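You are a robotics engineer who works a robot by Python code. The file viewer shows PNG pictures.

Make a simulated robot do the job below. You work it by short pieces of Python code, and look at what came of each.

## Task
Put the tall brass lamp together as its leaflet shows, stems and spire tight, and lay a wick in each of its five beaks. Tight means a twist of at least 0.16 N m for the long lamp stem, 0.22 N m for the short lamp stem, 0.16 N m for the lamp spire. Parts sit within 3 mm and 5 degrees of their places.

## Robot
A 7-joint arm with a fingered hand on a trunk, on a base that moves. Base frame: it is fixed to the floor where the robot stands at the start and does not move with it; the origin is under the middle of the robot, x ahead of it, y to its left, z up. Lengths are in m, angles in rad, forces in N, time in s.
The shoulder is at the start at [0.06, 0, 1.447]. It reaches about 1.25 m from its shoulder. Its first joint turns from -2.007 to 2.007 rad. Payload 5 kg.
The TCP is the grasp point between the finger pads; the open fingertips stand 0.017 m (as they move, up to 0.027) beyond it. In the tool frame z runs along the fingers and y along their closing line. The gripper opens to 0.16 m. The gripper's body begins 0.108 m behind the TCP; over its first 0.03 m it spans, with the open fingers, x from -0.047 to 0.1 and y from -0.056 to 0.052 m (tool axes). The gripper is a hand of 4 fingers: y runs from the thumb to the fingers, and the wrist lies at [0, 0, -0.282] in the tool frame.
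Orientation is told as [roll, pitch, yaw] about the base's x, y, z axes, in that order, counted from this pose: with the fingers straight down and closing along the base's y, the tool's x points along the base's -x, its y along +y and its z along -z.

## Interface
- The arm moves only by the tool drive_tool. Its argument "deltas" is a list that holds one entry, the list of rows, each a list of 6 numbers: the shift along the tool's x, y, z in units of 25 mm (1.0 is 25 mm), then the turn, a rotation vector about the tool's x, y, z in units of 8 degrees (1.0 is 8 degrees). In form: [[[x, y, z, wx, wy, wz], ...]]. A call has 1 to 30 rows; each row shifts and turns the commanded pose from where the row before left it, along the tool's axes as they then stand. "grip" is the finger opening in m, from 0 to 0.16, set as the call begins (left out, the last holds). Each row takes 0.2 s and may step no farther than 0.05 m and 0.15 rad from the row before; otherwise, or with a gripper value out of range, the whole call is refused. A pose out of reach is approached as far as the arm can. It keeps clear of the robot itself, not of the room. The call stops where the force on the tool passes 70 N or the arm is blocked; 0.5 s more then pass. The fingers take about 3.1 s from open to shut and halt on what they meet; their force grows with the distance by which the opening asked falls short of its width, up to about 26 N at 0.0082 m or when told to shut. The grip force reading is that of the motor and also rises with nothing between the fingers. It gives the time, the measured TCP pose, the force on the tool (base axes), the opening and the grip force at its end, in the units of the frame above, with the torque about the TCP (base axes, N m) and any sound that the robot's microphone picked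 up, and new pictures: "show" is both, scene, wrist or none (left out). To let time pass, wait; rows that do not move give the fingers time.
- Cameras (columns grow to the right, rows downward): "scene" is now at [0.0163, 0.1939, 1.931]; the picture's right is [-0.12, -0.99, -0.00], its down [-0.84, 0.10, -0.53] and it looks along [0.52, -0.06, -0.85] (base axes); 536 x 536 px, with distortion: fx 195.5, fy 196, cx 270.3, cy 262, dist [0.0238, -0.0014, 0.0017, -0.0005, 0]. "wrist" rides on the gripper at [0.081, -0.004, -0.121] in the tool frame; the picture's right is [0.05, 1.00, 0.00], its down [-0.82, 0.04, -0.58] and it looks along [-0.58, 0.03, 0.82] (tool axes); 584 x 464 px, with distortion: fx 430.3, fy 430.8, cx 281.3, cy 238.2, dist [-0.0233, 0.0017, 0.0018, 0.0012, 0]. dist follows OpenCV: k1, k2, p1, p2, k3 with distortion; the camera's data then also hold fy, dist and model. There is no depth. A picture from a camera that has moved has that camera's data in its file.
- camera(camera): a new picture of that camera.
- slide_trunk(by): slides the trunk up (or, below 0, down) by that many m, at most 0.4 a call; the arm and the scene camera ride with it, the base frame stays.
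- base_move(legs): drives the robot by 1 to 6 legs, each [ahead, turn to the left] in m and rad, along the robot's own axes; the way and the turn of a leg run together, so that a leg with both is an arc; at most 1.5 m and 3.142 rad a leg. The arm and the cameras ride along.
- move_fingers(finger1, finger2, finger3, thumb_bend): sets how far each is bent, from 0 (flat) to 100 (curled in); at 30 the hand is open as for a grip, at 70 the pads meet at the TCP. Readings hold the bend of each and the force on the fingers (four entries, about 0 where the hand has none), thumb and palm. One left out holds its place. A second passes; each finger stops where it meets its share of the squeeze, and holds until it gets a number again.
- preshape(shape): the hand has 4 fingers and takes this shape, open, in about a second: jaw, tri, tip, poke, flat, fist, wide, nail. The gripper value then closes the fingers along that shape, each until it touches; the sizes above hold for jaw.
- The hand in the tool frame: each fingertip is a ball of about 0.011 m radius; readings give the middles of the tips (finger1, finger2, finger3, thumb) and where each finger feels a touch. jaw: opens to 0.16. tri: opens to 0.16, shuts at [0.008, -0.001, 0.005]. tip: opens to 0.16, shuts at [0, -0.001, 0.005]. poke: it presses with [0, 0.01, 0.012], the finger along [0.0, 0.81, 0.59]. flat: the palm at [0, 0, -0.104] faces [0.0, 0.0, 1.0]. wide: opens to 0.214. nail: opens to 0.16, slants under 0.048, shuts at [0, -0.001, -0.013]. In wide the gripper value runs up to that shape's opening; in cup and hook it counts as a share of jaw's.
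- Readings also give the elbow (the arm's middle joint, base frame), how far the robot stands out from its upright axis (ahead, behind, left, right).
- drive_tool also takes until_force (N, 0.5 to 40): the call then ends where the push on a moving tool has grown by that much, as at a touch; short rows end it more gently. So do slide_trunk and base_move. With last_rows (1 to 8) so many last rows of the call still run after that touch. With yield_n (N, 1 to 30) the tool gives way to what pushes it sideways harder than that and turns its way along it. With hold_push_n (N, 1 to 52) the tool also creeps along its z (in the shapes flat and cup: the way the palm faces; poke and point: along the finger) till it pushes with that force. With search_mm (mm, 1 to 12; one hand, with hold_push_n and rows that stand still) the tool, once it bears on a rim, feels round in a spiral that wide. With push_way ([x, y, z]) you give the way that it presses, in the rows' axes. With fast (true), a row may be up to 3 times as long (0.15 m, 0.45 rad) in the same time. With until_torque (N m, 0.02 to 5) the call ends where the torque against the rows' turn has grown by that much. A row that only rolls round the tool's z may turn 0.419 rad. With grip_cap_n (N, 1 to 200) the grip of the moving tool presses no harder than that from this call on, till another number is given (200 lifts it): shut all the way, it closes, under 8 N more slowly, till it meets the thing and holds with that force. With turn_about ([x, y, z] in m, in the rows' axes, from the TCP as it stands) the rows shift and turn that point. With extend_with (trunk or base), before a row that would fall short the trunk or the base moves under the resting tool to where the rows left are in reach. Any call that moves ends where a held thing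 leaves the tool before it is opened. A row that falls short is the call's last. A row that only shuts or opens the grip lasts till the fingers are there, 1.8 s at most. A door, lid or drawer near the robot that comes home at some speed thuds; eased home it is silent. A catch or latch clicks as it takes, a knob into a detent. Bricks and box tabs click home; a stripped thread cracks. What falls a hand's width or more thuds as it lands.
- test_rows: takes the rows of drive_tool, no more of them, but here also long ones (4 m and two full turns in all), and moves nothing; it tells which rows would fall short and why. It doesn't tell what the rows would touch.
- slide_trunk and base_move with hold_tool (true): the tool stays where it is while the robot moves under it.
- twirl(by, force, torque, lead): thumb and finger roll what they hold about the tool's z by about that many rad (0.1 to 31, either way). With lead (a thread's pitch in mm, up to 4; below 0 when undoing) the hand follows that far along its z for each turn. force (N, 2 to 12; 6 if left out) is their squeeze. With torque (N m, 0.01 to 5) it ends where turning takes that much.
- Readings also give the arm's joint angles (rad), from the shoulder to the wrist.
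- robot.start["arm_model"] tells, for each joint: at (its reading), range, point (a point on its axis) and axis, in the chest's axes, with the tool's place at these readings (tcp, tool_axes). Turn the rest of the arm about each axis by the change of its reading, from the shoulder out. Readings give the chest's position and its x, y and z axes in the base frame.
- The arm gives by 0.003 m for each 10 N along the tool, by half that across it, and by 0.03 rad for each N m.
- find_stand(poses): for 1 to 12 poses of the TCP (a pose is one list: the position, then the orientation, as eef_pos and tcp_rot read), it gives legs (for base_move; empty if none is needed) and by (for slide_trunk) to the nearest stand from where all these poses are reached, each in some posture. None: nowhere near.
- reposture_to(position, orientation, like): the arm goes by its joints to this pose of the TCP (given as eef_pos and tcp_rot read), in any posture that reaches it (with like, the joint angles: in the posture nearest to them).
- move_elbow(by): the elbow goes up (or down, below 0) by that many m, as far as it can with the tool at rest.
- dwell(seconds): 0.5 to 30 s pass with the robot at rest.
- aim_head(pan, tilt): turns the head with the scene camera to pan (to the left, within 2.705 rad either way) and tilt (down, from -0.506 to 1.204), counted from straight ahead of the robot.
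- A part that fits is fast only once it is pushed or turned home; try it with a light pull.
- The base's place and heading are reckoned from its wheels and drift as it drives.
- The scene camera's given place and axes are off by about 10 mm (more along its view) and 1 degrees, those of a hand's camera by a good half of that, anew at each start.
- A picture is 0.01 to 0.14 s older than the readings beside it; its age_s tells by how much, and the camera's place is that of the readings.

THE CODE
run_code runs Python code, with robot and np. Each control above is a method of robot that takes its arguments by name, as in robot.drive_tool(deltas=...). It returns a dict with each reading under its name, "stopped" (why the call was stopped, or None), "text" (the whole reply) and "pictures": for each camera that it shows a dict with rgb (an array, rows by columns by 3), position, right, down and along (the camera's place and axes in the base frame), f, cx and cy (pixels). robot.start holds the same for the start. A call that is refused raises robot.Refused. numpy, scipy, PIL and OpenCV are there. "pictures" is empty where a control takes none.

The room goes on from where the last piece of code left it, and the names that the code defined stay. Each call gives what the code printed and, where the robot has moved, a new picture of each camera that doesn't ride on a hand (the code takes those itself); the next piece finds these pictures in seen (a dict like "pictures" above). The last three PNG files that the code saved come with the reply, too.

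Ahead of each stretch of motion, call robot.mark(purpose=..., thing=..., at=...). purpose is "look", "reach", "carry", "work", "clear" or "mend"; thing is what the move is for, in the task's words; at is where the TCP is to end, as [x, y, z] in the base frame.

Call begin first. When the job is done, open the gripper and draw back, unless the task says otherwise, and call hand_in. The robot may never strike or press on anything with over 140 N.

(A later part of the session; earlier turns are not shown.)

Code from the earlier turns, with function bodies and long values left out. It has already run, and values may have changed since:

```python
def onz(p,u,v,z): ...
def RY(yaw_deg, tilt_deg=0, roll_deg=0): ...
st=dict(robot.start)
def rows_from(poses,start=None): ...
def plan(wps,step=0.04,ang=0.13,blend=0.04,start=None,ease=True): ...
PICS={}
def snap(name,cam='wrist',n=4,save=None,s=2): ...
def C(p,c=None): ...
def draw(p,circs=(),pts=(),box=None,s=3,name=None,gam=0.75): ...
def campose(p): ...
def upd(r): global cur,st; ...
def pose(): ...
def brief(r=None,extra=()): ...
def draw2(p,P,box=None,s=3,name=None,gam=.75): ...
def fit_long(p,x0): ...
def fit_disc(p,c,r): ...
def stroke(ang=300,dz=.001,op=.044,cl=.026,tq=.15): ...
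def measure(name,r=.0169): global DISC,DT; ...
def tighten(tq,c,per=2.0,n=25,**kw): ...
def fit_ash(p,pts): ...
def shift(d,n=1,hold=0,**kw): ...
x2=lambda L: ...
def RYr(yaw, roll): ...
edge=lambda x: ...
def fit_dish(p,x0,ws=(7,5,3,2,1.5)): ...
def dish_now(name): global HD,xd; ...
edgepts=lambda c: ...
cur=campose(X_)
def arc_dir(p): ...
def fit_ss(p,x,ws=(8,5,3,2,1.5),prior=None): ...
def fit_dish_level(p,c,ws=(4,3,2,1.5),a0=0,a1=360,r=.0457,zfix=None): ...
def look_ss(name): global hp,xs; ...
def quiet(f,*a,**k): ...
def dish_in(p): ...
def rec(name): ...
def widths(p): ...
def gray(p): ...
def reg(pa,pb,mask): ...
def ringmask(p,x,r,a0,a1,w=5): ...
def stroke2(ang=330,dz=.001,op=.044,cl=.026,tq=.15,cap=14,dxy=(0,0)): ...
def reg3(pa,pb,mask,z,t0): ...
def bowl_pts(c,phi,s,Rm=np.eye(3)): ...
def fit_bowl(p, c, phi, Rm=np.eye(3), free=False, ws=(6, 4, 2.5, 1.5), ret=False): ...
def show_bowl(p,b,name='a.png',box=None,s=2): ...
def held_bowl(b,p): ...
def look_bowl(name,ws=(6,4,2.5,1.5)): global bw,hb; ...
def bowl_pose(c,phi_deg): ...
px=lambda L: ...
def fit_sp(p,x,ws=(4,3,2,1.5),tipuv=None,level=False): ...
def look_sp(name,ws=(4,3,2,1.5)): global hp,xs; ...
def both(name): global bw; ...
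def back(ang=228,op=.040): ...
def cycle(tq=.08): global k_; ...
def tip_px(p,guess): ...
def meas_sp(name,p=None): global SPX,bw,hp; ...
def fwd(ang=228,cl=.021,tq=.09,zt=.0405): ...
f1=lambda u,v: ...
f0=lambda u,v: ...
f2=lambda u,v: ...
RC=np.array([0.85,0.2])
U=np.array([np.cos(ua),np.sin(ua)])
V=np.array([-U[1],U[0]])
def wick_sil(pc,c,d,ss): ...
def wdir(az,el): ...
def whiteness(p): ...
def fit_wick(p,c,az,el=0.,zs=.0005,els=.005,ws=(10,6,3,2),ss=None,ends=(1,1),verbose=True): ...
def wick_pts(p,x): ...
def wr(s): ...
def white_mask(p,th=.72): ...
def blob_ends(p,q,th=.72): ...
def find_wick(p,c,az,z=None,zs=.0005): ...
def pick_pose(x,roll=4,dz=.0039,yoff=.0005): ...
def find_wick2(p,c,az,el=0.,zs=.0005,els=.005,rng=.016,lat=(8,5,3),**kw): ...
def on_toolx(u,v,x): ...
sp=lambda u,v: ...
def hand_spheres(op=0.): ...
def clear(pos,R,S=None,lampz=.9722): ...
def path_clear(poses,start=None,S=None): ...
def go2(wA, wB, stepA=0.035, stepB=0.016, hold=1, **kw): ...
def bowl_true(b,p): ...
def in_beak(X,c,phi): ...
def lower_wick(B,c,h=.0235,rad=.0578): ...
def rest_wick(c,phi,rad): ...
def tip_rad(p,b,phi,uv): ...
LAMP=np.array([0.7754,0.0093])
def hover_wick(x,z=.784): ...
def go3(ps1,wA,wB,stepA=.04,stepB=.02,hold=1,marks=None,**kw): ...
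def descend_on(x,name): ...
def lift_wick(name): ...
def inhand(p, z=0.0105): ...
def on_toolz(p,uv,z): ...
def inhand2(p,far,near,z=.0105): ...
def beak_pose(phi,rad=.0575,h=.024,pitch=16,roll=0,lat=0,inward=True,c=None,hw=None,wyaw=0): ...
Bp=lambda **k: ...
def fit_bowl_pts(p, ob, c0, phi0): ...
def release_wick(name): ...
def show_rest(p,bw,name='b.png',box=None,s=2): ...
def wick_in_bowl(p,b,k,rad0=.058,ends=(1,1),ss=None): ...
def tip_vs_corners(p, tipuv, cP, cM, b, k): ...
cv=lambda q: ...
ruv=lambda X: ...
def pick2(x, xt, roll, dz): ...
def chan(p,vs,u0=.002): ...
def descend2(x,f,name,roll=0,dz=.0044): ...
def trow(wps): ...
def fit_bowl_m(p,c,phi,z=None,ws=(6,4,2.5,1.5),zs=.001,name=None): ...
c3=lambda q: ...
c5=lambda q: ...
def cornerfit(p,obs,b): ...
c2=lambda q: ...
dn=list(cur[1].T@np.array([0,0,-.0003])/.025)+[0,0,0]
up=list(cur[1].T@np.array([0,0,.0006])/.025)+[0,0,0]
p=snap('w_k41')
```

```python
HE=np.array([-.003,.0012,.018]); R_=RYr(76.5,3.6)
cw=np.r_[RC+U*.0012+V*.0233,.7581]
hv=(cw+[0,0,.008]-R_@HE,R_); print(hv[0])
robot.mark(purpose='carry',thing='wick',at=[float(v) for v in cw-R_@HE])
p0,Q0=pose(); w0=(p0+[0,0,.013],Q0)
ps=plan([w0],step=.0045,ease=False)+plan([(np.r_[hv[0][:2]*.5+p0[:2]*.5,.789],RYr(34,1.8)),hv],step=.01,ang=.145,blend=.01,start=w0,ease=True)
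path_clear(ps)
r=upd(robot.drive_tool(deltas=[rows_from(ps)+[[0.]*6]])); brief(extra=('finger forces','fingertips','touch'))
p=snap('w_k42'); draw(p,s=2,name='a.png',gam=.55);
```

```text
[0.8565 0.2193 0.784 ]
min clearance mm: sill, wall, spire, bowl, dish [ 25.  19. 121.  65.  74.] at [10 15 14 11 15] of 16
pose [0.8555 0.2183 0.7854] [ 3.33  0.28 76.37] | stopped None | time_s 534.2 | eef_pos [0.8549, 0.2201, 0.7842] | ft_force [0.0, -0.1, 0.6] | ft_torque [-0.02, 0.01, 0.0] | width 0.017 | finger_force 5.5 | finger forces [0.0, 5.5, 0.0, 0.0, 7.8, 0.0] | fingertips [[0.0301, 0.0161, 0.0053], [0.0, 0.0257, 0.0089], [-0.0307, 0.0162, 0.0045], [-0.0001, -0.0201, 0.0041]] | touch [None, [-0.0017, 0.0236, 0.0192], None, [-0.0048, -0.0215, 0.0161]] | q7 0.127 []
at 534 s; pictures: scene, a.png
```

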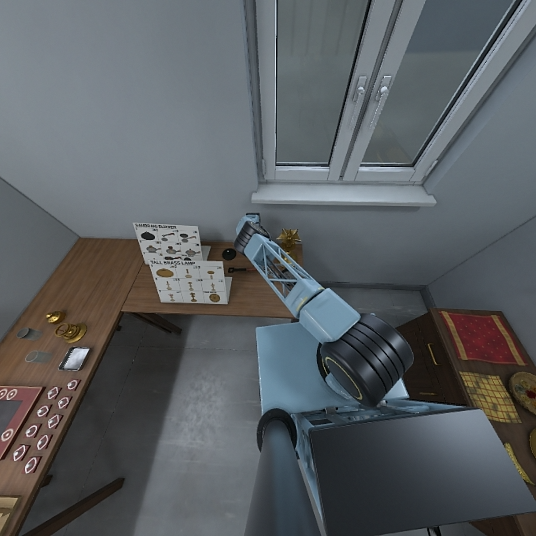

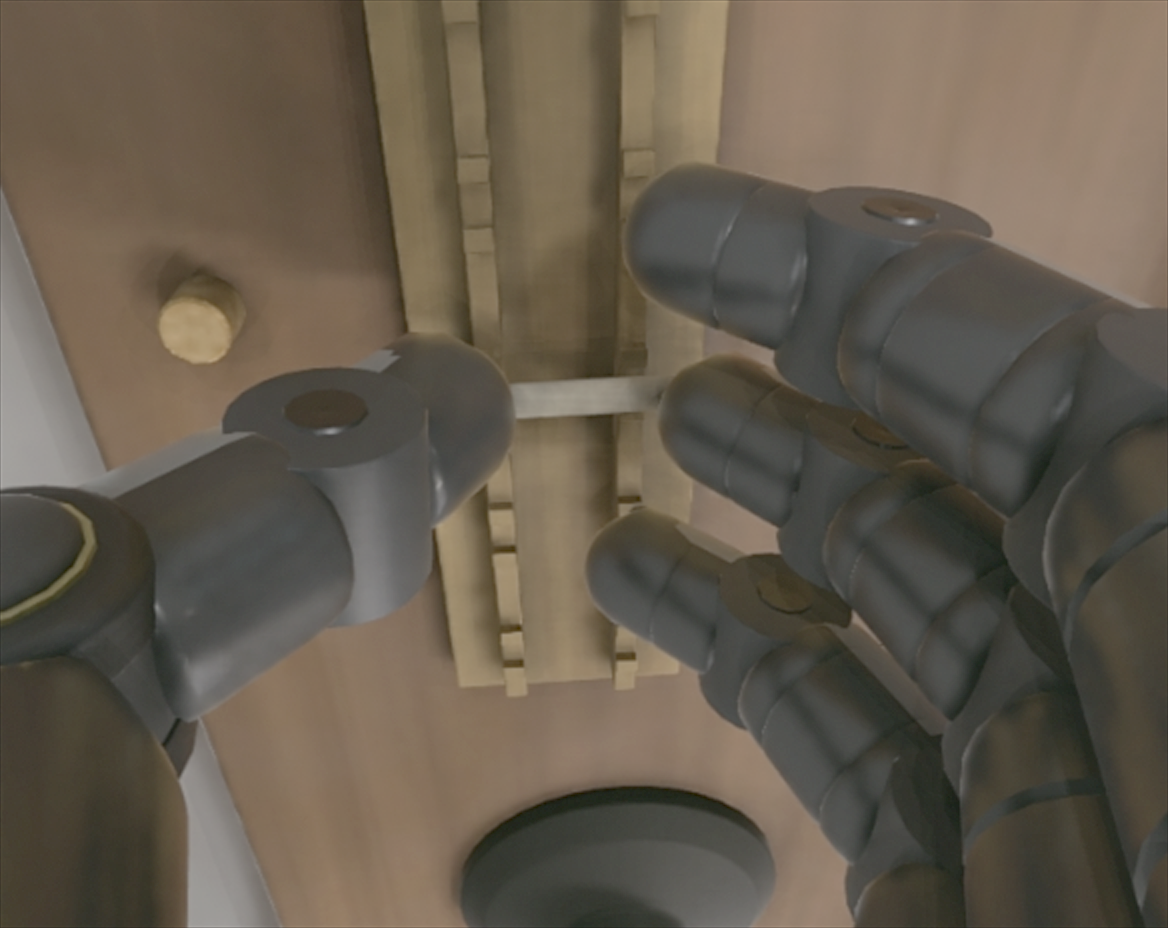

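```python
p=PICS['w_k42']; tp,R=campose(p)
for q in ((474,171),(478,241),(501,519),(505,562),(512,641),(638,164),(630,361),(629,512),(625,668)): print(ruv(onz(C(p),*c2(q),.7565)).round(1),end=' ')
print()
for z in (.018,.020):
    a=on_toolz(p,c2((520,401)),z-.0006); b_=on_toolz(p,c2((650,395)),z+.0008); print(a,b_,ruv(tp+R@a).round(1),ruv(tp+R@b_).round(1))
print(ruv(tp+R@HE))
draw(p,box=(210,60,350,300),s=4,name='a.png',gam=.7);
```

```text
[ 14.6 -13.   16. ] [14.8 -1.7 16. ] [14.3 55.8 16. ] [14.2 67.2 16. ] [13.9 90.5 16. ] [-11.3 -13.2  16. ] [-10.9  21.5  16. ] [-11.6  55.6  16. ] [-11.9 101.2  16. ] 
[-0.004  -0.0074  0.0174] [-0.0023  0.0147  0.0188] [ 9.1 22.4 27.1] [-13.1  22.4  27. ]
[-0.0052 -0.0074  0.0194] [-0.0034  0.015   0.0208] [ 9.1 23.5 25.1] [-13.4  23.5  25. ]
[ 0.4561 22.0611 27.0262]
at 534 s; pictures: a.png
```

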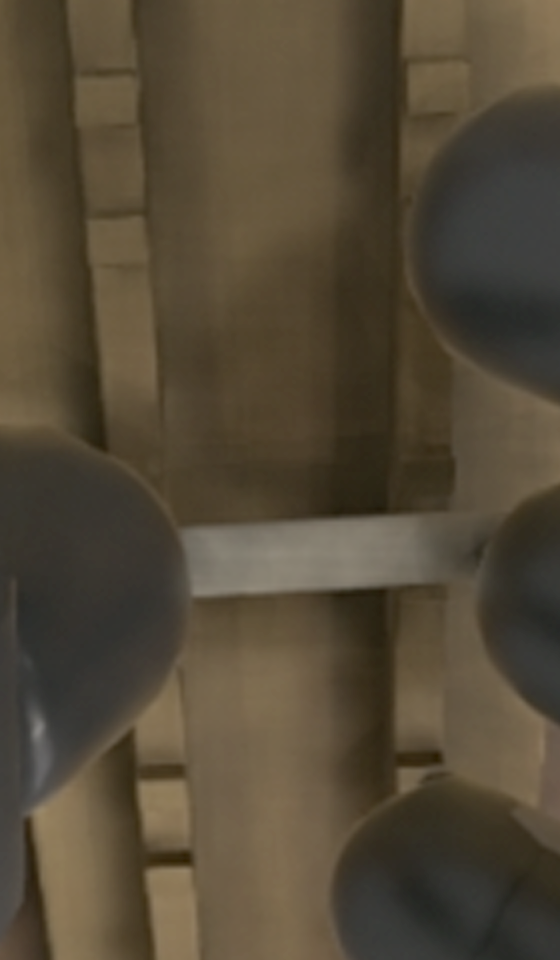

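```python
p0,Q0=pose(); d=np.r_[V*.004+U*.0011,0]
w1=(p0+d-[0,0,.003],Q0); tg=(p0+d-[0,0,.0095],Q0)
rows=rows_from(plan([w1],step=.003,ease=False))+rows_from(plan([tg],step=.0017,ease=False,start=w1),w1)
r=upd(robot.drive_tool(deltas=[rows],until_force=2.0)); brief(extra=('finger forces','touch'))
p=snap('w_k43'); tp,R=campose(p); draw(p,box=(210,60,350,300),s=4,name='a.png',gam=.7);
```

```text
pose [0.8575 0.2215 0.7754] [ 3.41  0.22 76.26] | stopped stopped in row 6: the force on the tool changed by as much as was asked; the commanded pose now lies on the row's line, as far along as the tool got | time_s 536.1 | eef_pos [0.8553, 0.2227, 0.7777] | ft_force [-0.6, -0.1, 0.3] | ft_torque [-0.01, 0.01, -0.01] | width 0.0174 | finger_force 6.0 | finger forces [0.0, 6.0, 0.1, 0.1, 9.1, 0.1] | touch [None, [-0.0017, 0.0243, 0.0188], None, [-0.0057, -0.0217, 0.0156]] | q7 0.152 []
at 536 s; pictures: scene, a.png
```

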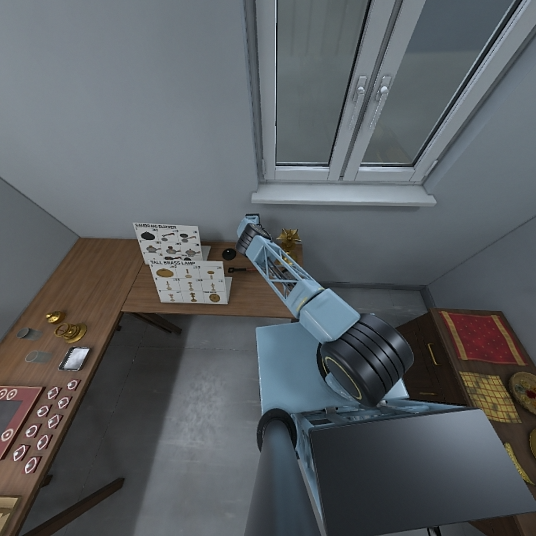

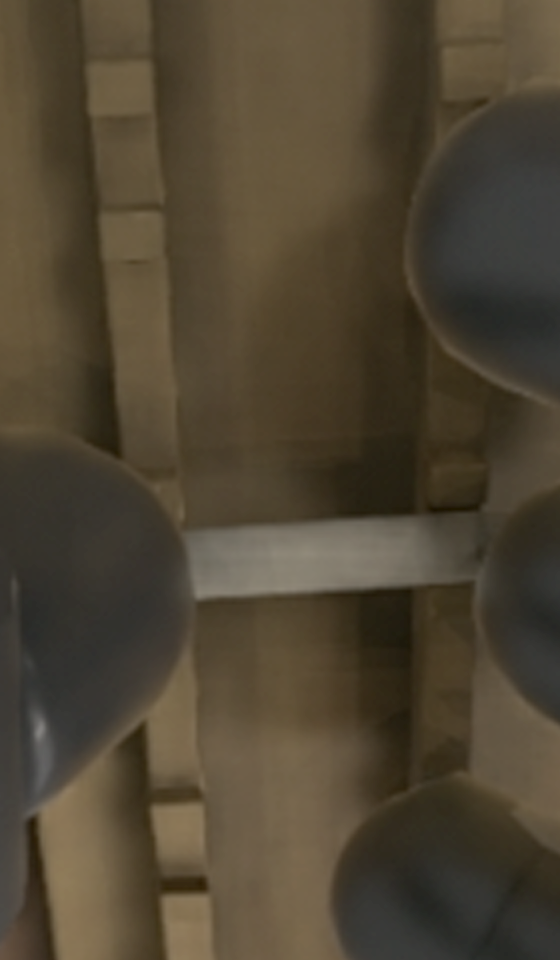

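```python
robot.mark(purpose='clear',thing='wick',at=[0.856,0.222,0.786])
r=upd(robot.drive_tool(deltas=[[[0.]*6]*2],grip=.034)); brief(extra=('finger forces','touch'))
p=snap('w_k44'); draw(p,box=(170,60,390,300),s=4,name='a.png',gam=.7);
```

```text
pose [0.8575 0.2215 0.7752] [ 3.4   0.22 76.26] | stopped None | time_s 537.2 | eef_pos [0.8554, 0.2227, 0.7775] | ft_force [0.5, 0.7, 0.4] | ft_torque [-0.02, 0.03, -0.03] | width 0.0352 | finger_force 0.0 | finger forces [0.0, 0.0, 0.0, 0.0, 0.0, 0.0] | touch None | q7 0.152 []
at 537 s; pictures: scene, a.png
```

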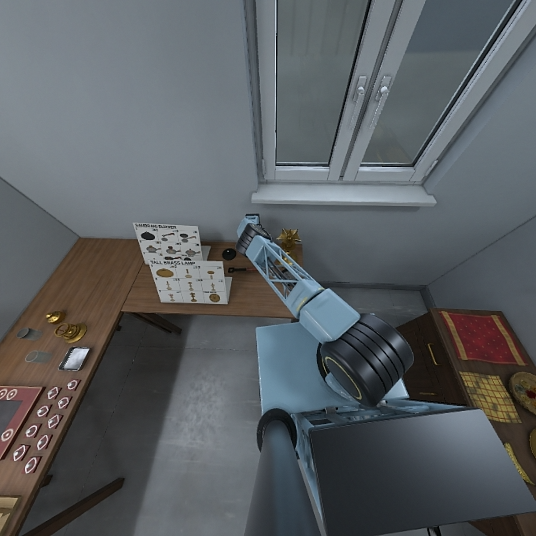

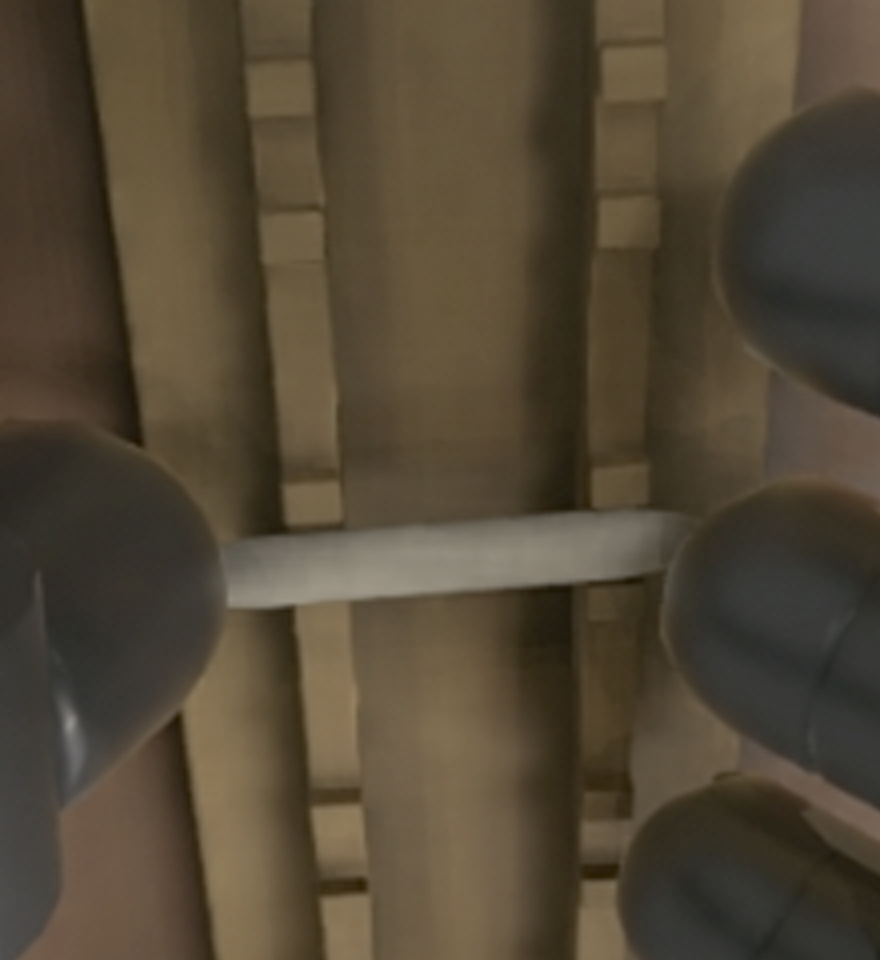

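```python
hv=(np.r_[RC+U*.0012+V*.0236,.784],RYr(-9.5,0)); robot.mark(purpose='reach',thing='wick',at=[float(hv[0][0]),float(hv[0][1]),.7665])
p0,Q0=pose(); w0=(p0+[0,0,.009],Q0)
ps=plan([w0],step=.005,ease=False)+plan([(np.r_[hv[0][:2]*.5+p0[:2]*.5,.788],RYr(34,1.7)),hv],step=.01,ang=.145,blend=.01,start=w0,ease=True)
r=upd(robot.drive_tool(deltas=[rows_from(ps)+[[0.]*6]])); brief(extra=('finger forces',))
p=snap('w_k45'); x=find_wick2(p,np.r_[RC+U*.004+V*.0233,.7562],np.radians(-9.6),rng=.005); f,bs=chan(p,np.linspace(-.06,-.0,20)); print(bs)
draw2(p,np.vstack([wick_pts(p,x)]+[f(v)+np.r_[U,0]*e for v in np.linspace(-.06,.06,24) for e in (-.0156,-.0106,.0106,.0155)]),None,2,'a.png',gam=.6);
```

```text
pose [0.8535 0.224  0.7843] [-0.06  0.24 -9.31] | stopped None | time_s 540.6 | eef_pos [0.8537, 0.2236, 0.7838] | ft_force [-0.6, 0.2, -0.6] | ft_torque [-0.03, 0.0, 0.0] | width 0.0352 | finger_force 0.0 | finger forces [0.0, 0.0, 0.0, 0.0, 0.0, 0.0] | q7 1.546 []
ends 60.0 47.0 shift 0.0004 0.0035 | wick [0.8577 0.2257 0.7562] az -7.1 el -0.0 n 62 res 0.1 tool [-0.0041  0.0024  0.028 ] [-0.999  0.039 -0.004] rack uv (np.float64(3.5), np.float64(26.7))
(np.float32(34.719093), np.float64(0.0017999999999999917), np.float64(-0.015000000000000013))
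at 541 s; pictures: scene, a.png
```

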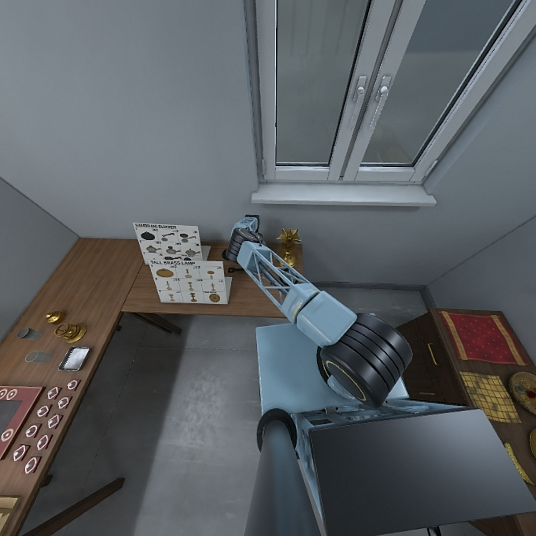

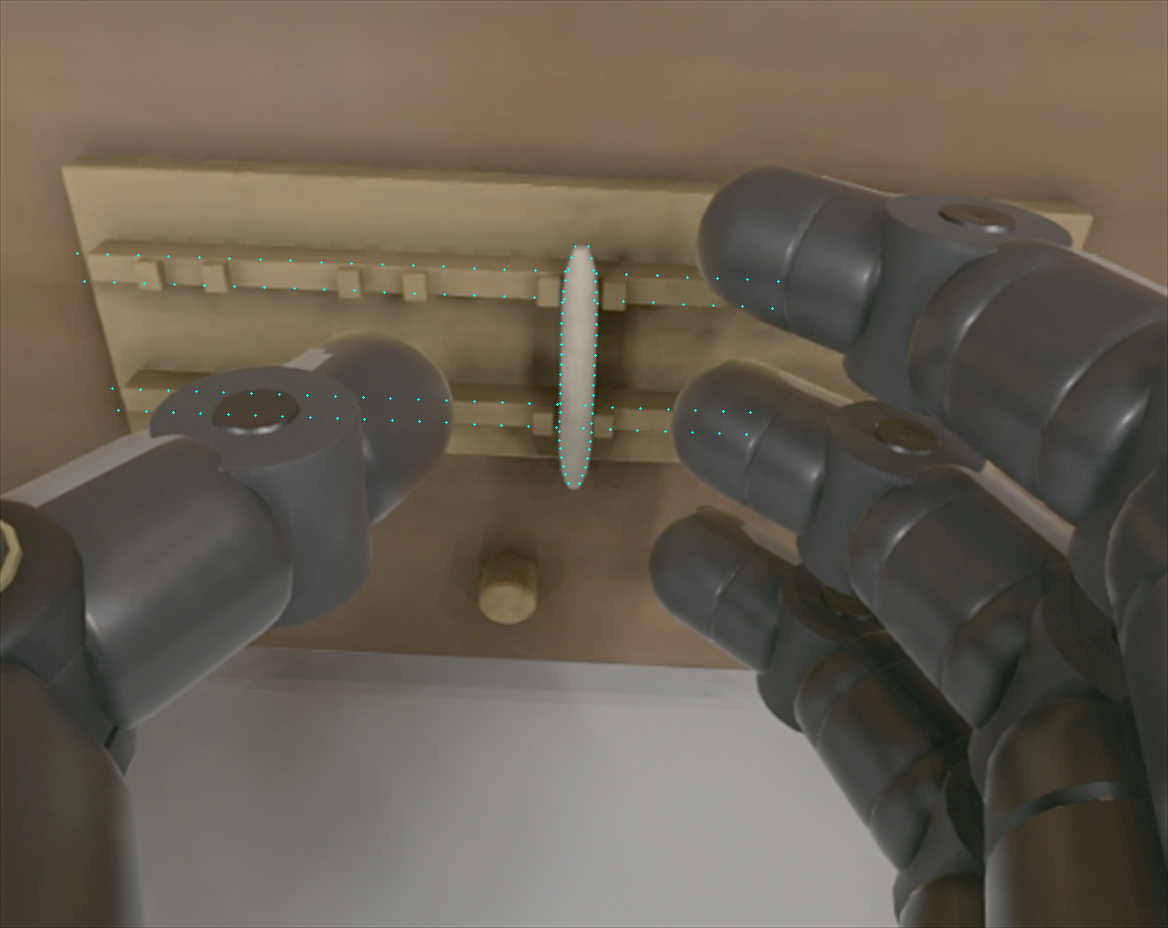

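```python
xt=f((x[:2]-RC)@V)-np.r_[U,0]*.0009; xx=x.copy(); xx[3]=np.radians(-8.0)
tg=pick2(xx,xt,0,.0044); w1=(tg[0]+[0,0,.012],tg[1]); print(tg[0])
rows=rows_from(plan([w1],step=.003,ang=.04,ease=False))+rows_from(plan([tg],step=.002,ease=False,start=w1),w1)
r=upd(robot.drive_tool(deltas=[rows],grip=.012,until_force=2.5)); brief(extra=('finger forces','touch'))
p=snap('w_k46'); x=fit_wick(p,x[:3],x[3],ws=(10,6,3,2)); draw2(p,wick_pts(p,x),None,2,'a.png',gam=.6);
```

```text
[0.8543 0.2265 0.7658]
pose [0.856  0.2273 0.7669] [ 0.17 -0.   -8.14] | stopped None | time_s 543.0 | eef_pos [0.8552, 0.2266, 0.7661] | ft_force [-1.4, 0.3, 0.0] | ft_torque [0.02, -0.02, 0.0] | width 0.0122 | finger_force 0.1 | finger forces [0.0, 0.1, 0.0, 0.1, 0.2, 0.0] | touch None | q7 1.552 []
wick [0.8592 0.2261 0.7562] az -7.3 el -0.0 n 62 res 0.19 tool [-0.0033 -0.0007  0.0107] [-1.     0.014  0.   ] rack uv (np.float64(4.9), np.float64(27.3))
at 543 s; pictures: scene, a.png
```

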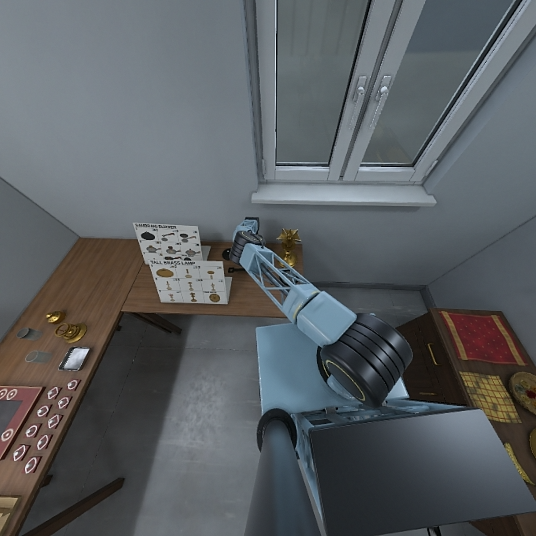

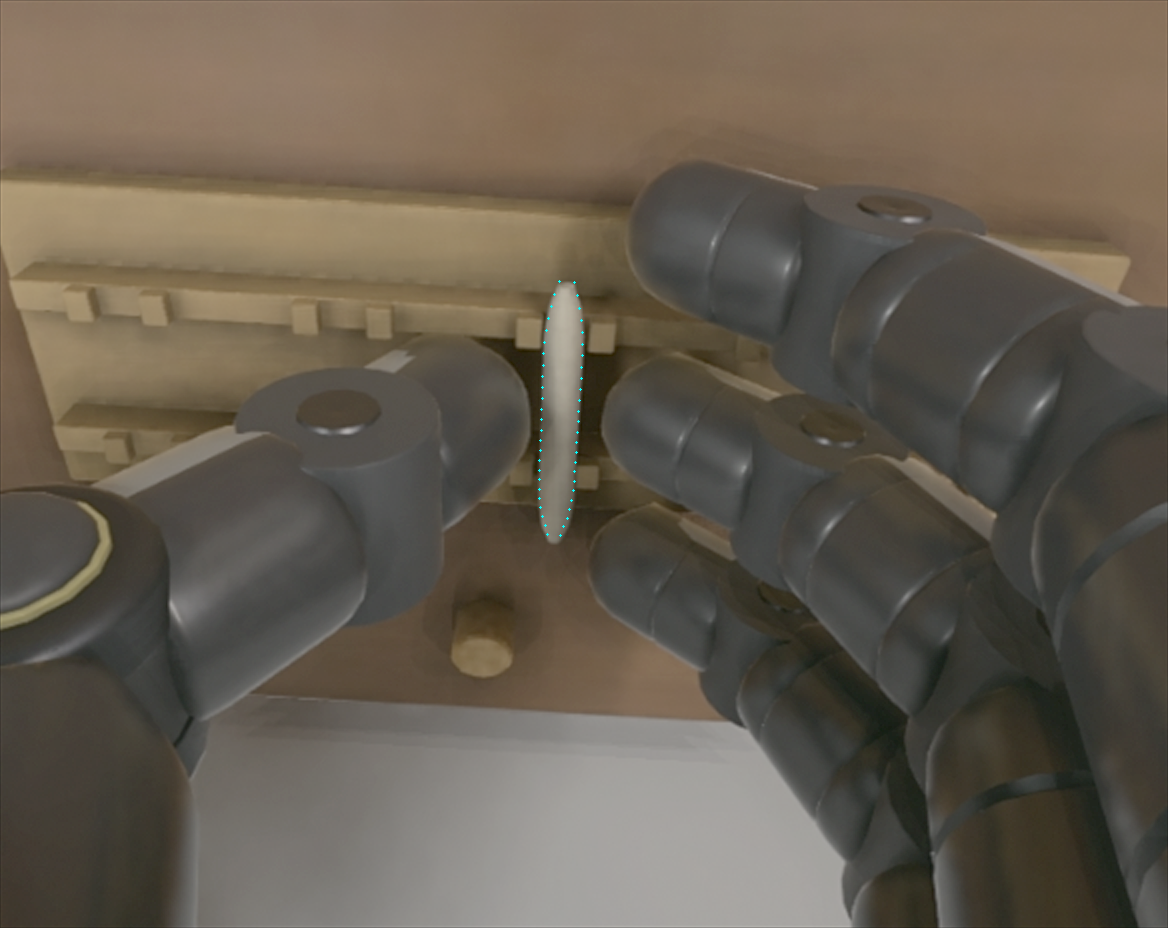

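```python
r=upd(robot.drive_tool(deltas=[[[0.]*6]*4],grip=0.0,grip_cap_n=6)); brief(extra=('finger forces','fingertips','touch'))
ff=st['finger forces']
if ff[1]>1.3 and ff[4]>1.3:
    robot.mark(purpose='carry',thing='wick',at=[0.722,0.022,1.012]); p=lift_wick('w_k47')
else: p=snap('w_k47')
draw(p,box=(230,100,340,290),s=5,name='c.png',gam=.55);
```

```text
pose [0.8561 0.2273 0.7668] [ 0.17 -0.03 -8.13] | stopped None | time_s 544.3 | eef_pos [0.8552, 0.2266, 0.766] | ft_force [-0.3, 1.0, 0.9] | ft_torque [0.03, -0.02, 0.01] | width 0.0022 | finger_force 4.1 | finger forces [0.1, 2.3, 0.7, 0.1, 2.7, 0.0] | fingertips [[0.0301, 0.0085, 0.0048], [-0.0004, 0.0119, 0.0061], [-0.0303, 0.0093, 0.0058], [0.0001, -0.0117, 0.0029]] | touch [None, [0.0008, 0.0042, 0.0087], [-0.0271, -0.0002, 0.0087], [-0.0016, -0.0018, 0.0083]] | q7 1.552 []
pose [0.8544 0.2263 0.7875] [ 0.25 -0.   -8.1 ] | stopped None | time_s 545.6 | eef_pos [0.8538, 0.2264, 0.7878] | ft_force [-0.4, 0.1, -0.4] | ft_torque [0.0, 0.01, 0.01] | width 0.0001 | finger_force 3.2 | finger forces [0.1, 1.6, 0.3, 0.0, 2.0, 0.1] | fingertips [[0.03, 0.0081, 0.0064], [0.0, 0.012, 0.0071], [-0.0303, 0.0093, 0.0058], [-0.0002, -0.0133, 0.0055]] | touch [None, [0.0011, 0.0031, 0.0086], None, [-0.0018, -0.0033, 0.007]] | q7 1.525 []
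at 546 s; pictures: scene, c.png
```

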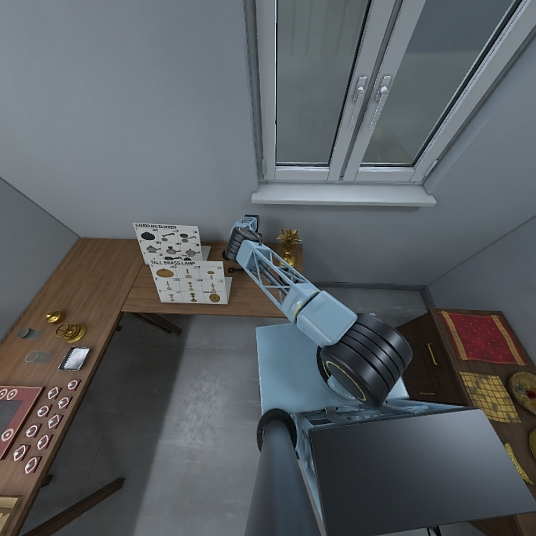

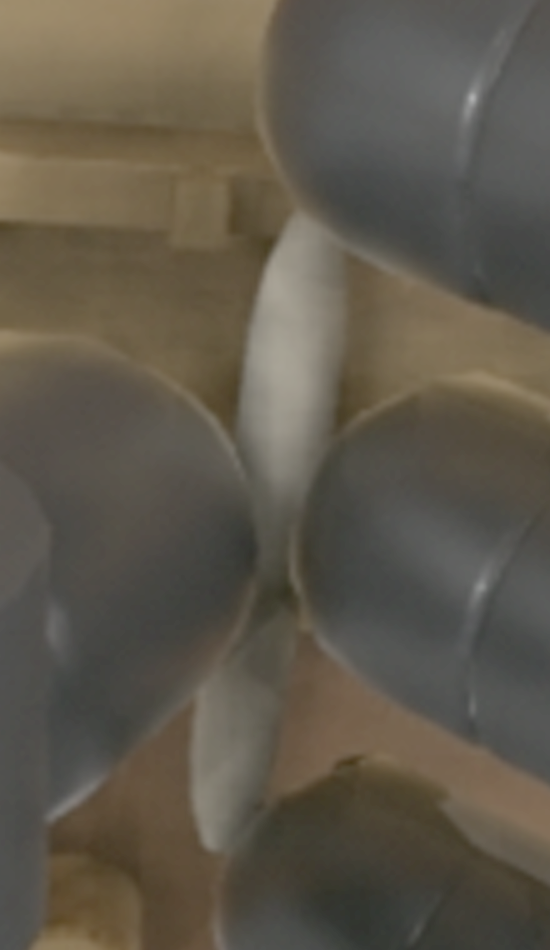

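```python
c,yw=inhand2(PICS['w_k47'],(215,853),(310,212),z=.0095)
HW=np.array([c[0]+.0008,c[1]-.0002,.0096]); B=dict(phi=166.2,pitch=14,roll=0,inward=False,wyaw=yw)
hv=Bp(rad=.064,h=.045); robot.mark(purpose='carry',thing='wick',at=[float(v) for v in Bp(rad=.058,h=.0295)[0]])
r=go2([([0.79,0.215,0.805],RY(-8)),([0.715,0.15,0.96],RY(-9)),Bp(rad=.095,lat=-.045,h=.055,pitch=7)],[hv])
p=snap('w_k48'); b=fit_bowl(p,np.r_[LAMP,.9735]-.0013*cur[1][:,0],np.radians(94.2),ws=(8,5,3,1.5)); show_bowl(p,b,'b.png',box=(130,100,450,464),s=3)
draw(p,box=(230,100,340,290),s=5,name='c.png',gam=.55);
```

```text
centre [-0.0034 -0.0001  0.0095] yaw 3.8
min clearance mm: sill, wall, spire, bowl, dish [31. 47. 14. 11. 68.] at [ 0  0 16 16  5] of 17
pose [0.7164 0.0251 1.0287] [ 0.83 13.56 -9.72] | stopped None | time_s 549.4 | eef_pos [0.7149, 0.0264, 1.0283] | ft_force [-0.4, 1.0, -0.3] | ft_torque [0.02, -0.02, 0.01] | width 0.0001 | finger_force 3.4 | finger forces [0.0, 2.8, 0.3, 0.0, 3.2, 0.0] | touch [None, [0.0016, 0.0026, 0.0088], [-0.0265, -0.0012, 0.0076], [-0.0008, -0.003, 0.0082]] | q7 1.047 []
bowl [0.7764 0.0088 0.9732] phi 94.0 normal [ 0. -0.  1.] n 43 res 0.43 in tool [-0.0731 -0.0065  0.0393] [ 0.234  0.014 -0.972]
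at 549 s; pictures: scene, b.png, c.png
```

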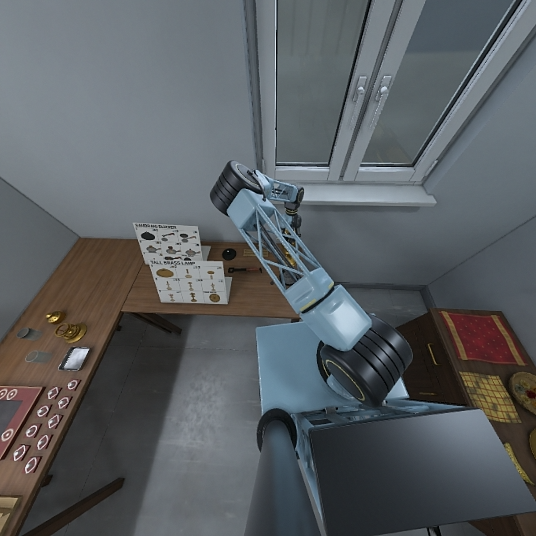

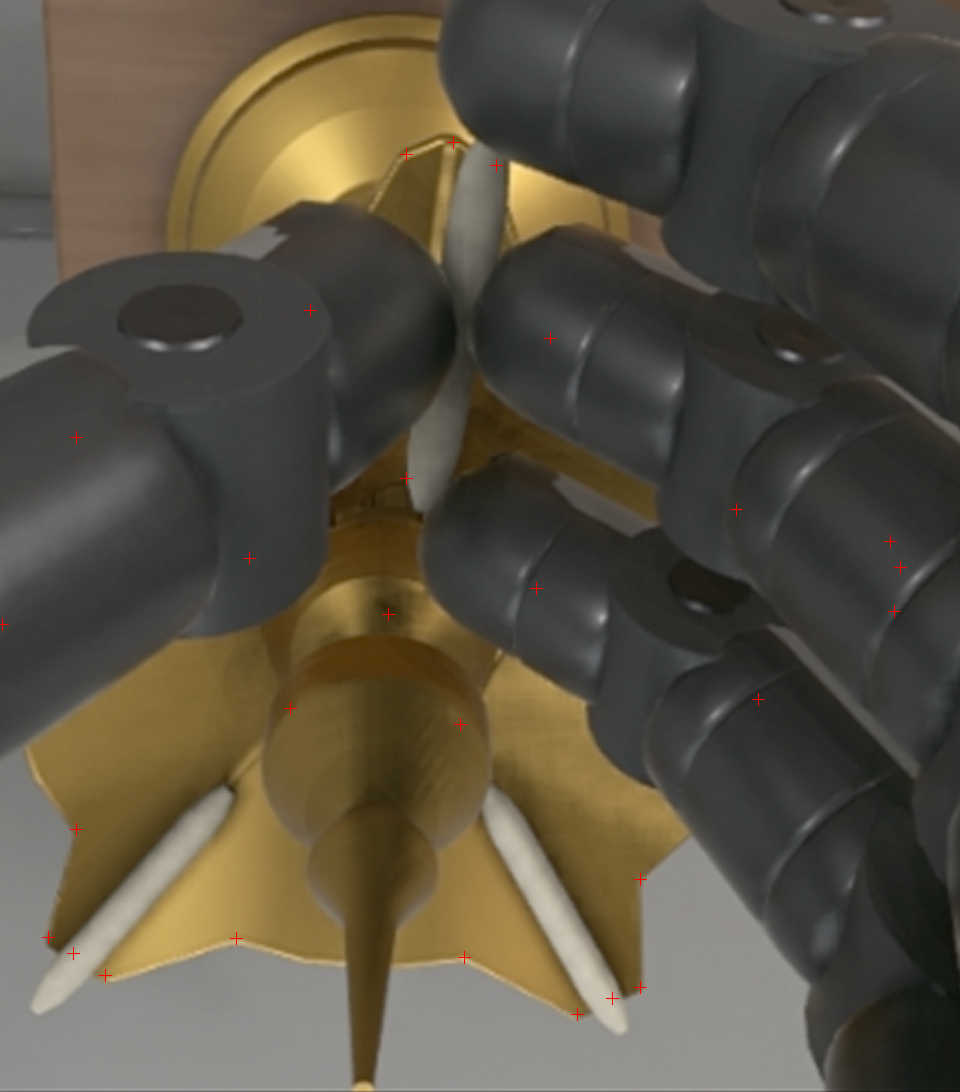

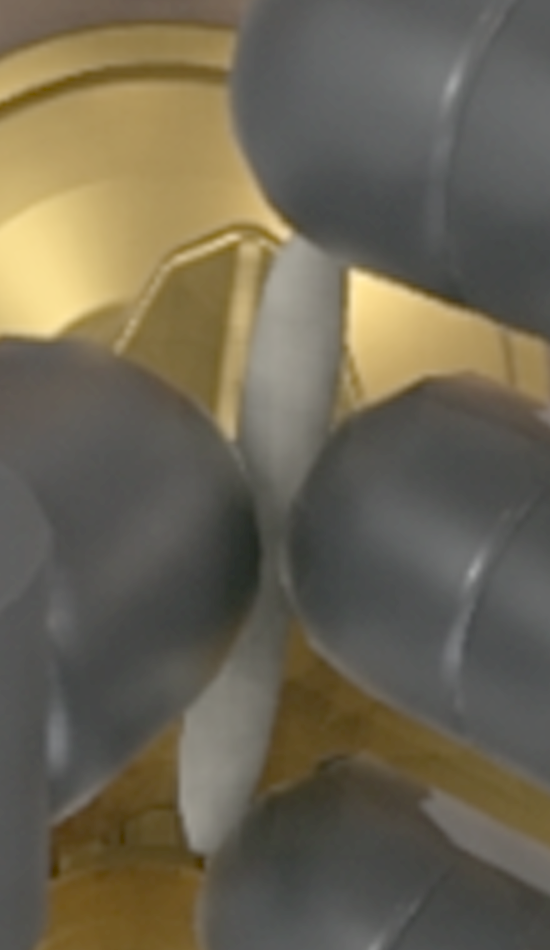

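```python
p=PICS['w_k48']; tp,R=campose(p)
obs=[('rimM',3,c3((73,829))),('tcM',3,c3((47,939))),('tcP',3,c3((105,980))),('rimP',3,c3((236,941))),('rimM',4,c3((464,959))),('tcM',4,c3((577,1017))),('tcP',4,c3((642,990))),('rimP',4,c3((641,881))),('tcP',1,c5((165,264))),('tip',1,c5((243,231)))]
b2=cornerfit(p,obs,b)
c,yw=inhand2(p,(203,855),(310,235),z=.0096); HW=np.array([c[0]+.0008,c[1]-.0002,.0097]); B['wyaw']=yw; B['phi']=np.degrees(b2[1])+72
cB=bowl_true(b2,p); print(in_beak(tp+R@HW,cB,B['phi']))
for k in (3,4): wick_in_bowl(p,b2,k,rad0=.061 if k==3 else .056)
print(Bp(rad=.058,h=.029,c=cB)[0])
r=lower_wick(B,cB,h=.029,rad=.0582)
p=snap('w_k49'); b=fit_bowl(p,b2[0],b2[1],ws=(8,5,3,1.5)); show_bowl(p,b,'b.png',box=(130,100,450,464),s=3); draw(p,box=(230,100,340,290),s=5,name='c.png',gam=.55)
tp,R=campose(p); print('now',in_beak(tp+R@HW,bowl_true(b,p),np.degrees(b[1])+72))
```

```text
[0.7763 0.0085 0.9738] 94.4 [ 0.5  1.2 -0.1  0.8 -0.2 -0.5 -0.3 -0.  -0.2  0.1  0.4 -0.6 -0.5 -0.5 -0.3 -0.2  0.2 -1.4  0.3  1.1]
centre [-0.0038 -0.0004  0.0096] yaw 5.0
[60.2 -1.7 44.4]
beak 310 rad,lat,h [61.   0.  12.5] yaw -0.1
beak 22 rad,lat,h [56.4 -0.2 11.3] yaw -0.2
[0.7182 0.0228 1.0133]
pose [0.7148 0.0235 1.0127] [ 1.25 14.09 -8.55] | stopped None | time_s 551.2 | eef_pos [0.7146, 0.0229, 1.0119] | ft_force [0.6, -0.6, -0.7] | ft_torque [-0.03, 0.02, 0.0] | width 0.0001 | finger_force 3.8 | finger forces [0.1, 3.1, 0.4, 0.1, 3.3, 0.0] | touch [None, [0.0018, 0.0029, 0.0096], [-0.0262, -0.0006, 0.0084], [-0.0011, -0.0034, 0.0081]] | q7 1.025 []
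bowl [0.7784 0.0106 0.9709] phi 94.9 normal [ 0. -0.  1.] n 46 res 0.39 in tool [-0.073  -0.0039  0.0246] [ 0.243  0.021 -0.97 ]
now [63.   2.  31.3]
at 551 s; pictures: scene, b.png, c.png
```

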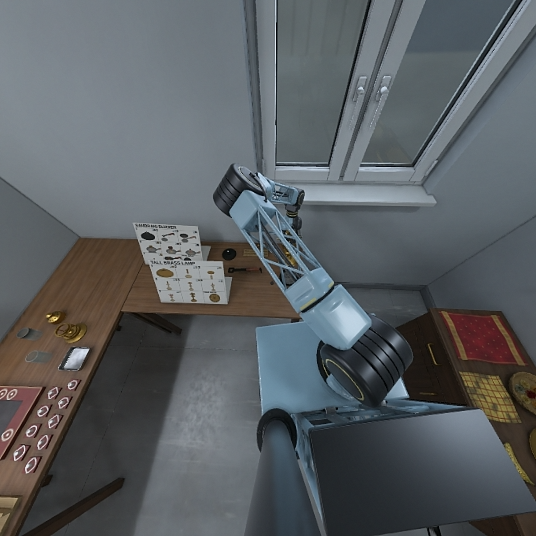

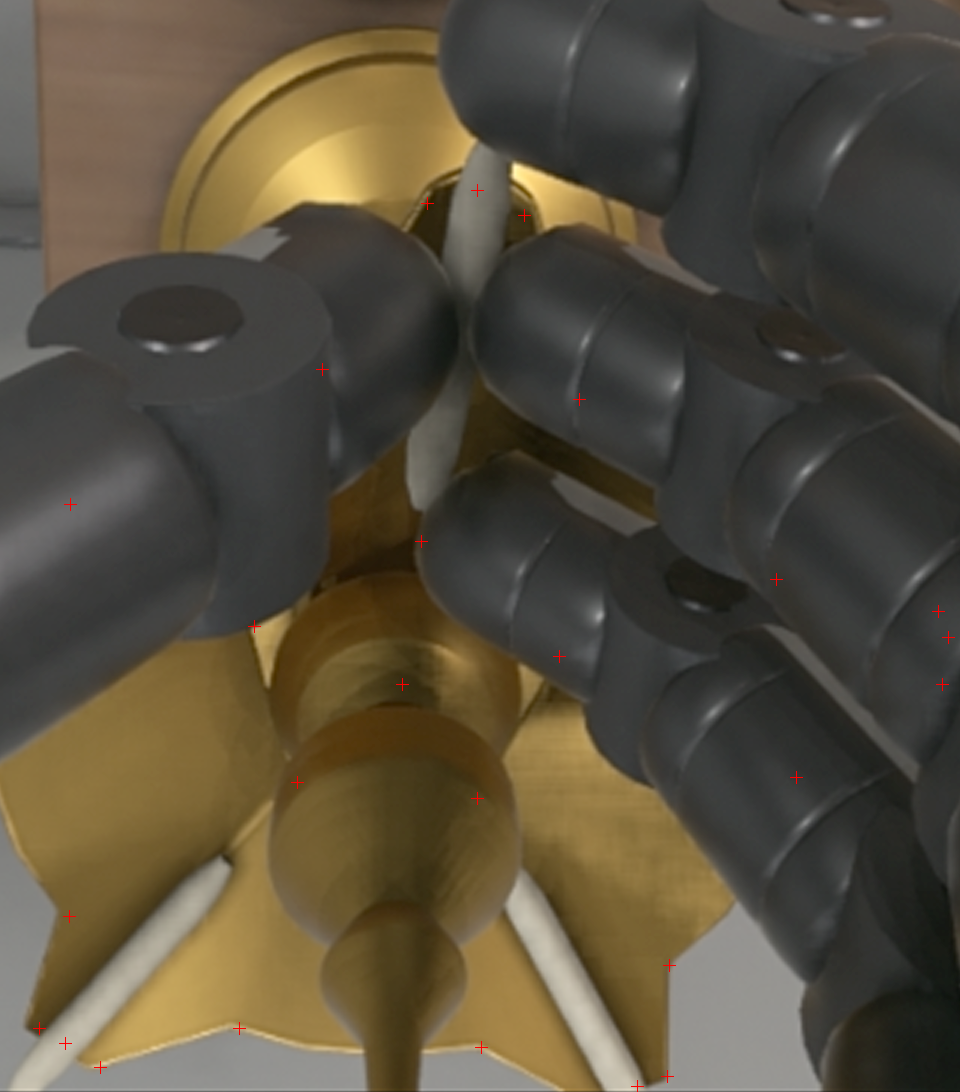

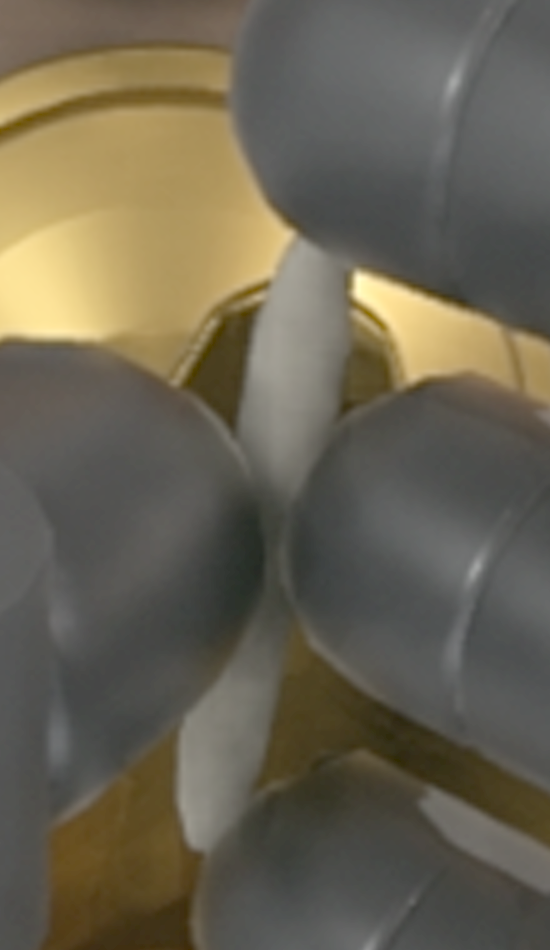

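```python
p=PICS['w_k49']; tp,R=campose(p)
obs=[('rimM',3,c3((55,910))),('tcM',3,c3((25,1027))),('tcP',3,c3((91,1068))),('rimP',3,c3((234,1026))),('rimM',4,c3((480,1049))),('tcP',4,c3((669,1079))),('rimP',4,c3((669,964))),('tcP',1,c5((217,309))),('tcM',1,c5((384,330))),('pent',2,c3((250,626)))]
b2=cornerfit(p,obs,b2); c,yw=inhand2(p,(199,853),(315,235),z=.0098)
print(in_beak(tp+R@HW,bowl_true(b2,p),np.degrees(b2[1])+72), in_beak(tp+R@c,b2[0],np.degrees(b2[1])+72))
```

```text
[0.7757 0.0106 0.9737] 94.5 [ 1.5  0.9  0.9  0.1 -0.5 -0.4 -0.6  0.8 -0.5 -0.1 -0.6  0.1  0.5  0.9 -0.1 -0.  -0.4  0.2 -0.1 -2.5]
centre [-0.0038 -0.0004  0.0098] yaw 5.8
[60.4  1.9 28.5] [60.9  1.8 28.6]
at 551 s; pictures: none, as the robot has not moved
```

```python
ph=b2[1]+np.radians(72); er=np.array([np.cos(ph),np.sin(ph),0]); et=np.cross([0,0,1],er)
r=shift(-er*.0024-et*.0015+[0,0,.0003],n=1,hold=1)
p=snap('w_k50'); draw(p,box=(130,100,450,464),s=3,name='b.png',gam=.7); draw(p,box=(230,100,340,290),s=5,name='c.png',gam=.55);
```

```text
pose [0.7184 0.0218 1.0127] [ 1.24 14.12 -8.69] | stopped None | time_s 551.7 | eef_pos [0.717, 0.0222, 1.0126] | ft_force [0.2, 0.4, 0.3] | ft_torque [0.02, -0.01, -0.01] | width 0.0001 | finger_force 4.0 | finger forces [0.0, 3.1, 0.5, 0.0, 3.3, 0.0] | mean force None | q7 1.03 []
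at 552 s; pictures: scene, b.png, c.png
```

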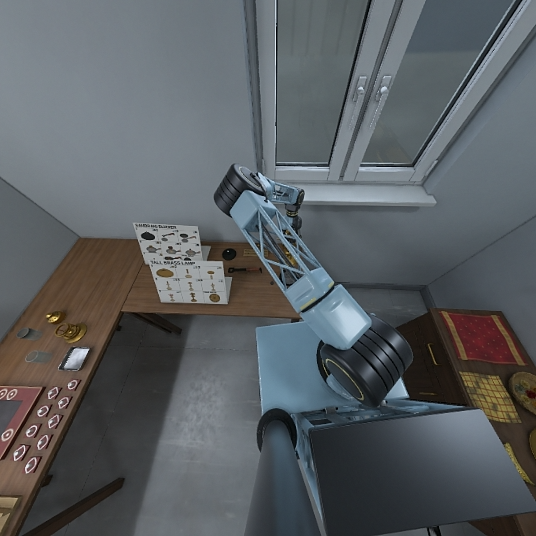

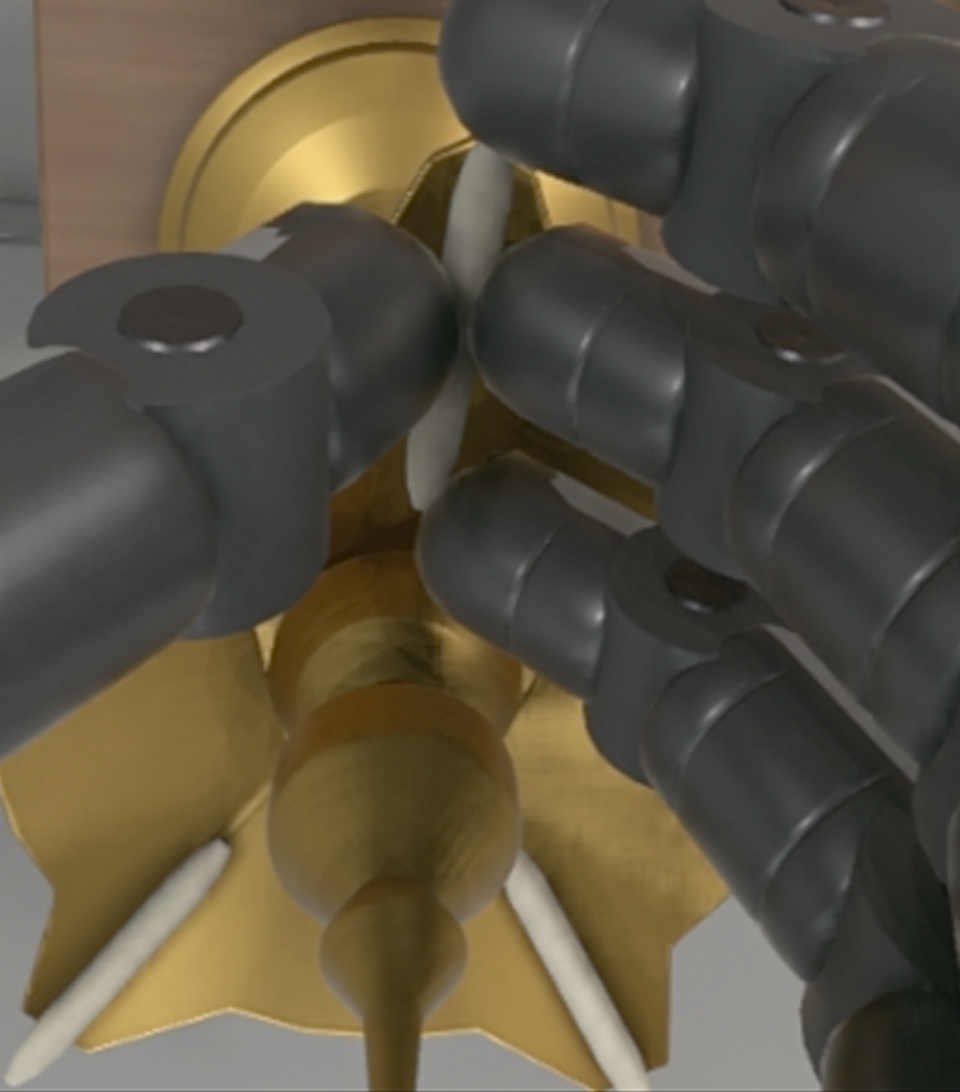

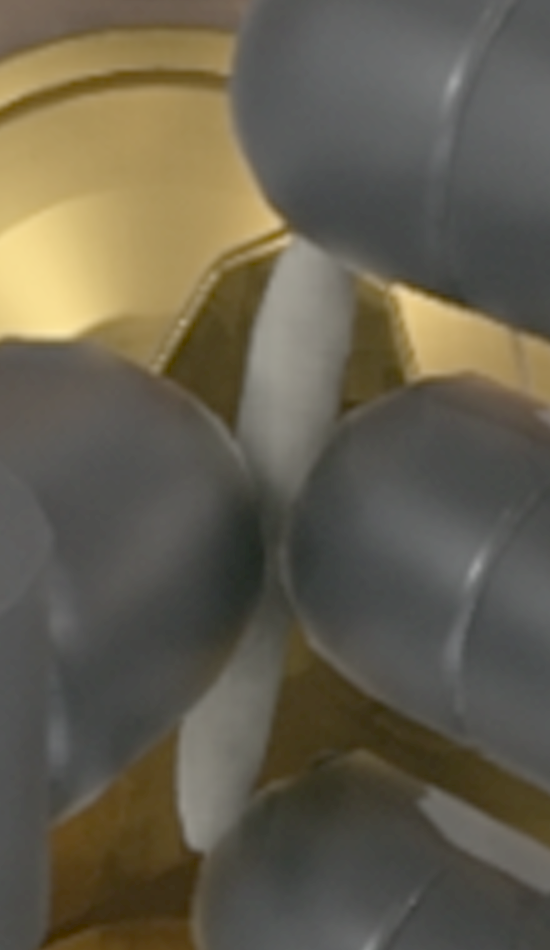

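```python
robot.mark(purpose='clear',thing='wick',at=[float(q) for q in Bp(rad=.068,h=.05)[0]])
p=release_wick('w_k51'); draw(p,box=(130,100,450,464),s=3,name='b.png',gam=.6);
```

```text
pose [0.7195 0.0218 1.0151] [ 1.22 14.09 -8.58] | stopped None | time_s 553.5 | eef_pos [0.718, 0.0226, 1.0149] | ft_force [0.1, -0.1, 0.4] | ft_torque [0.01, -0.01, -0.03] | width 0.0114 | finger_force 0.2 | finger forces [0.0, 0.1, 0.0, 0.1, 0.0, 0.0] | q7 1.03 []
at 554 s; pictures: scene, a.png, b.png
```

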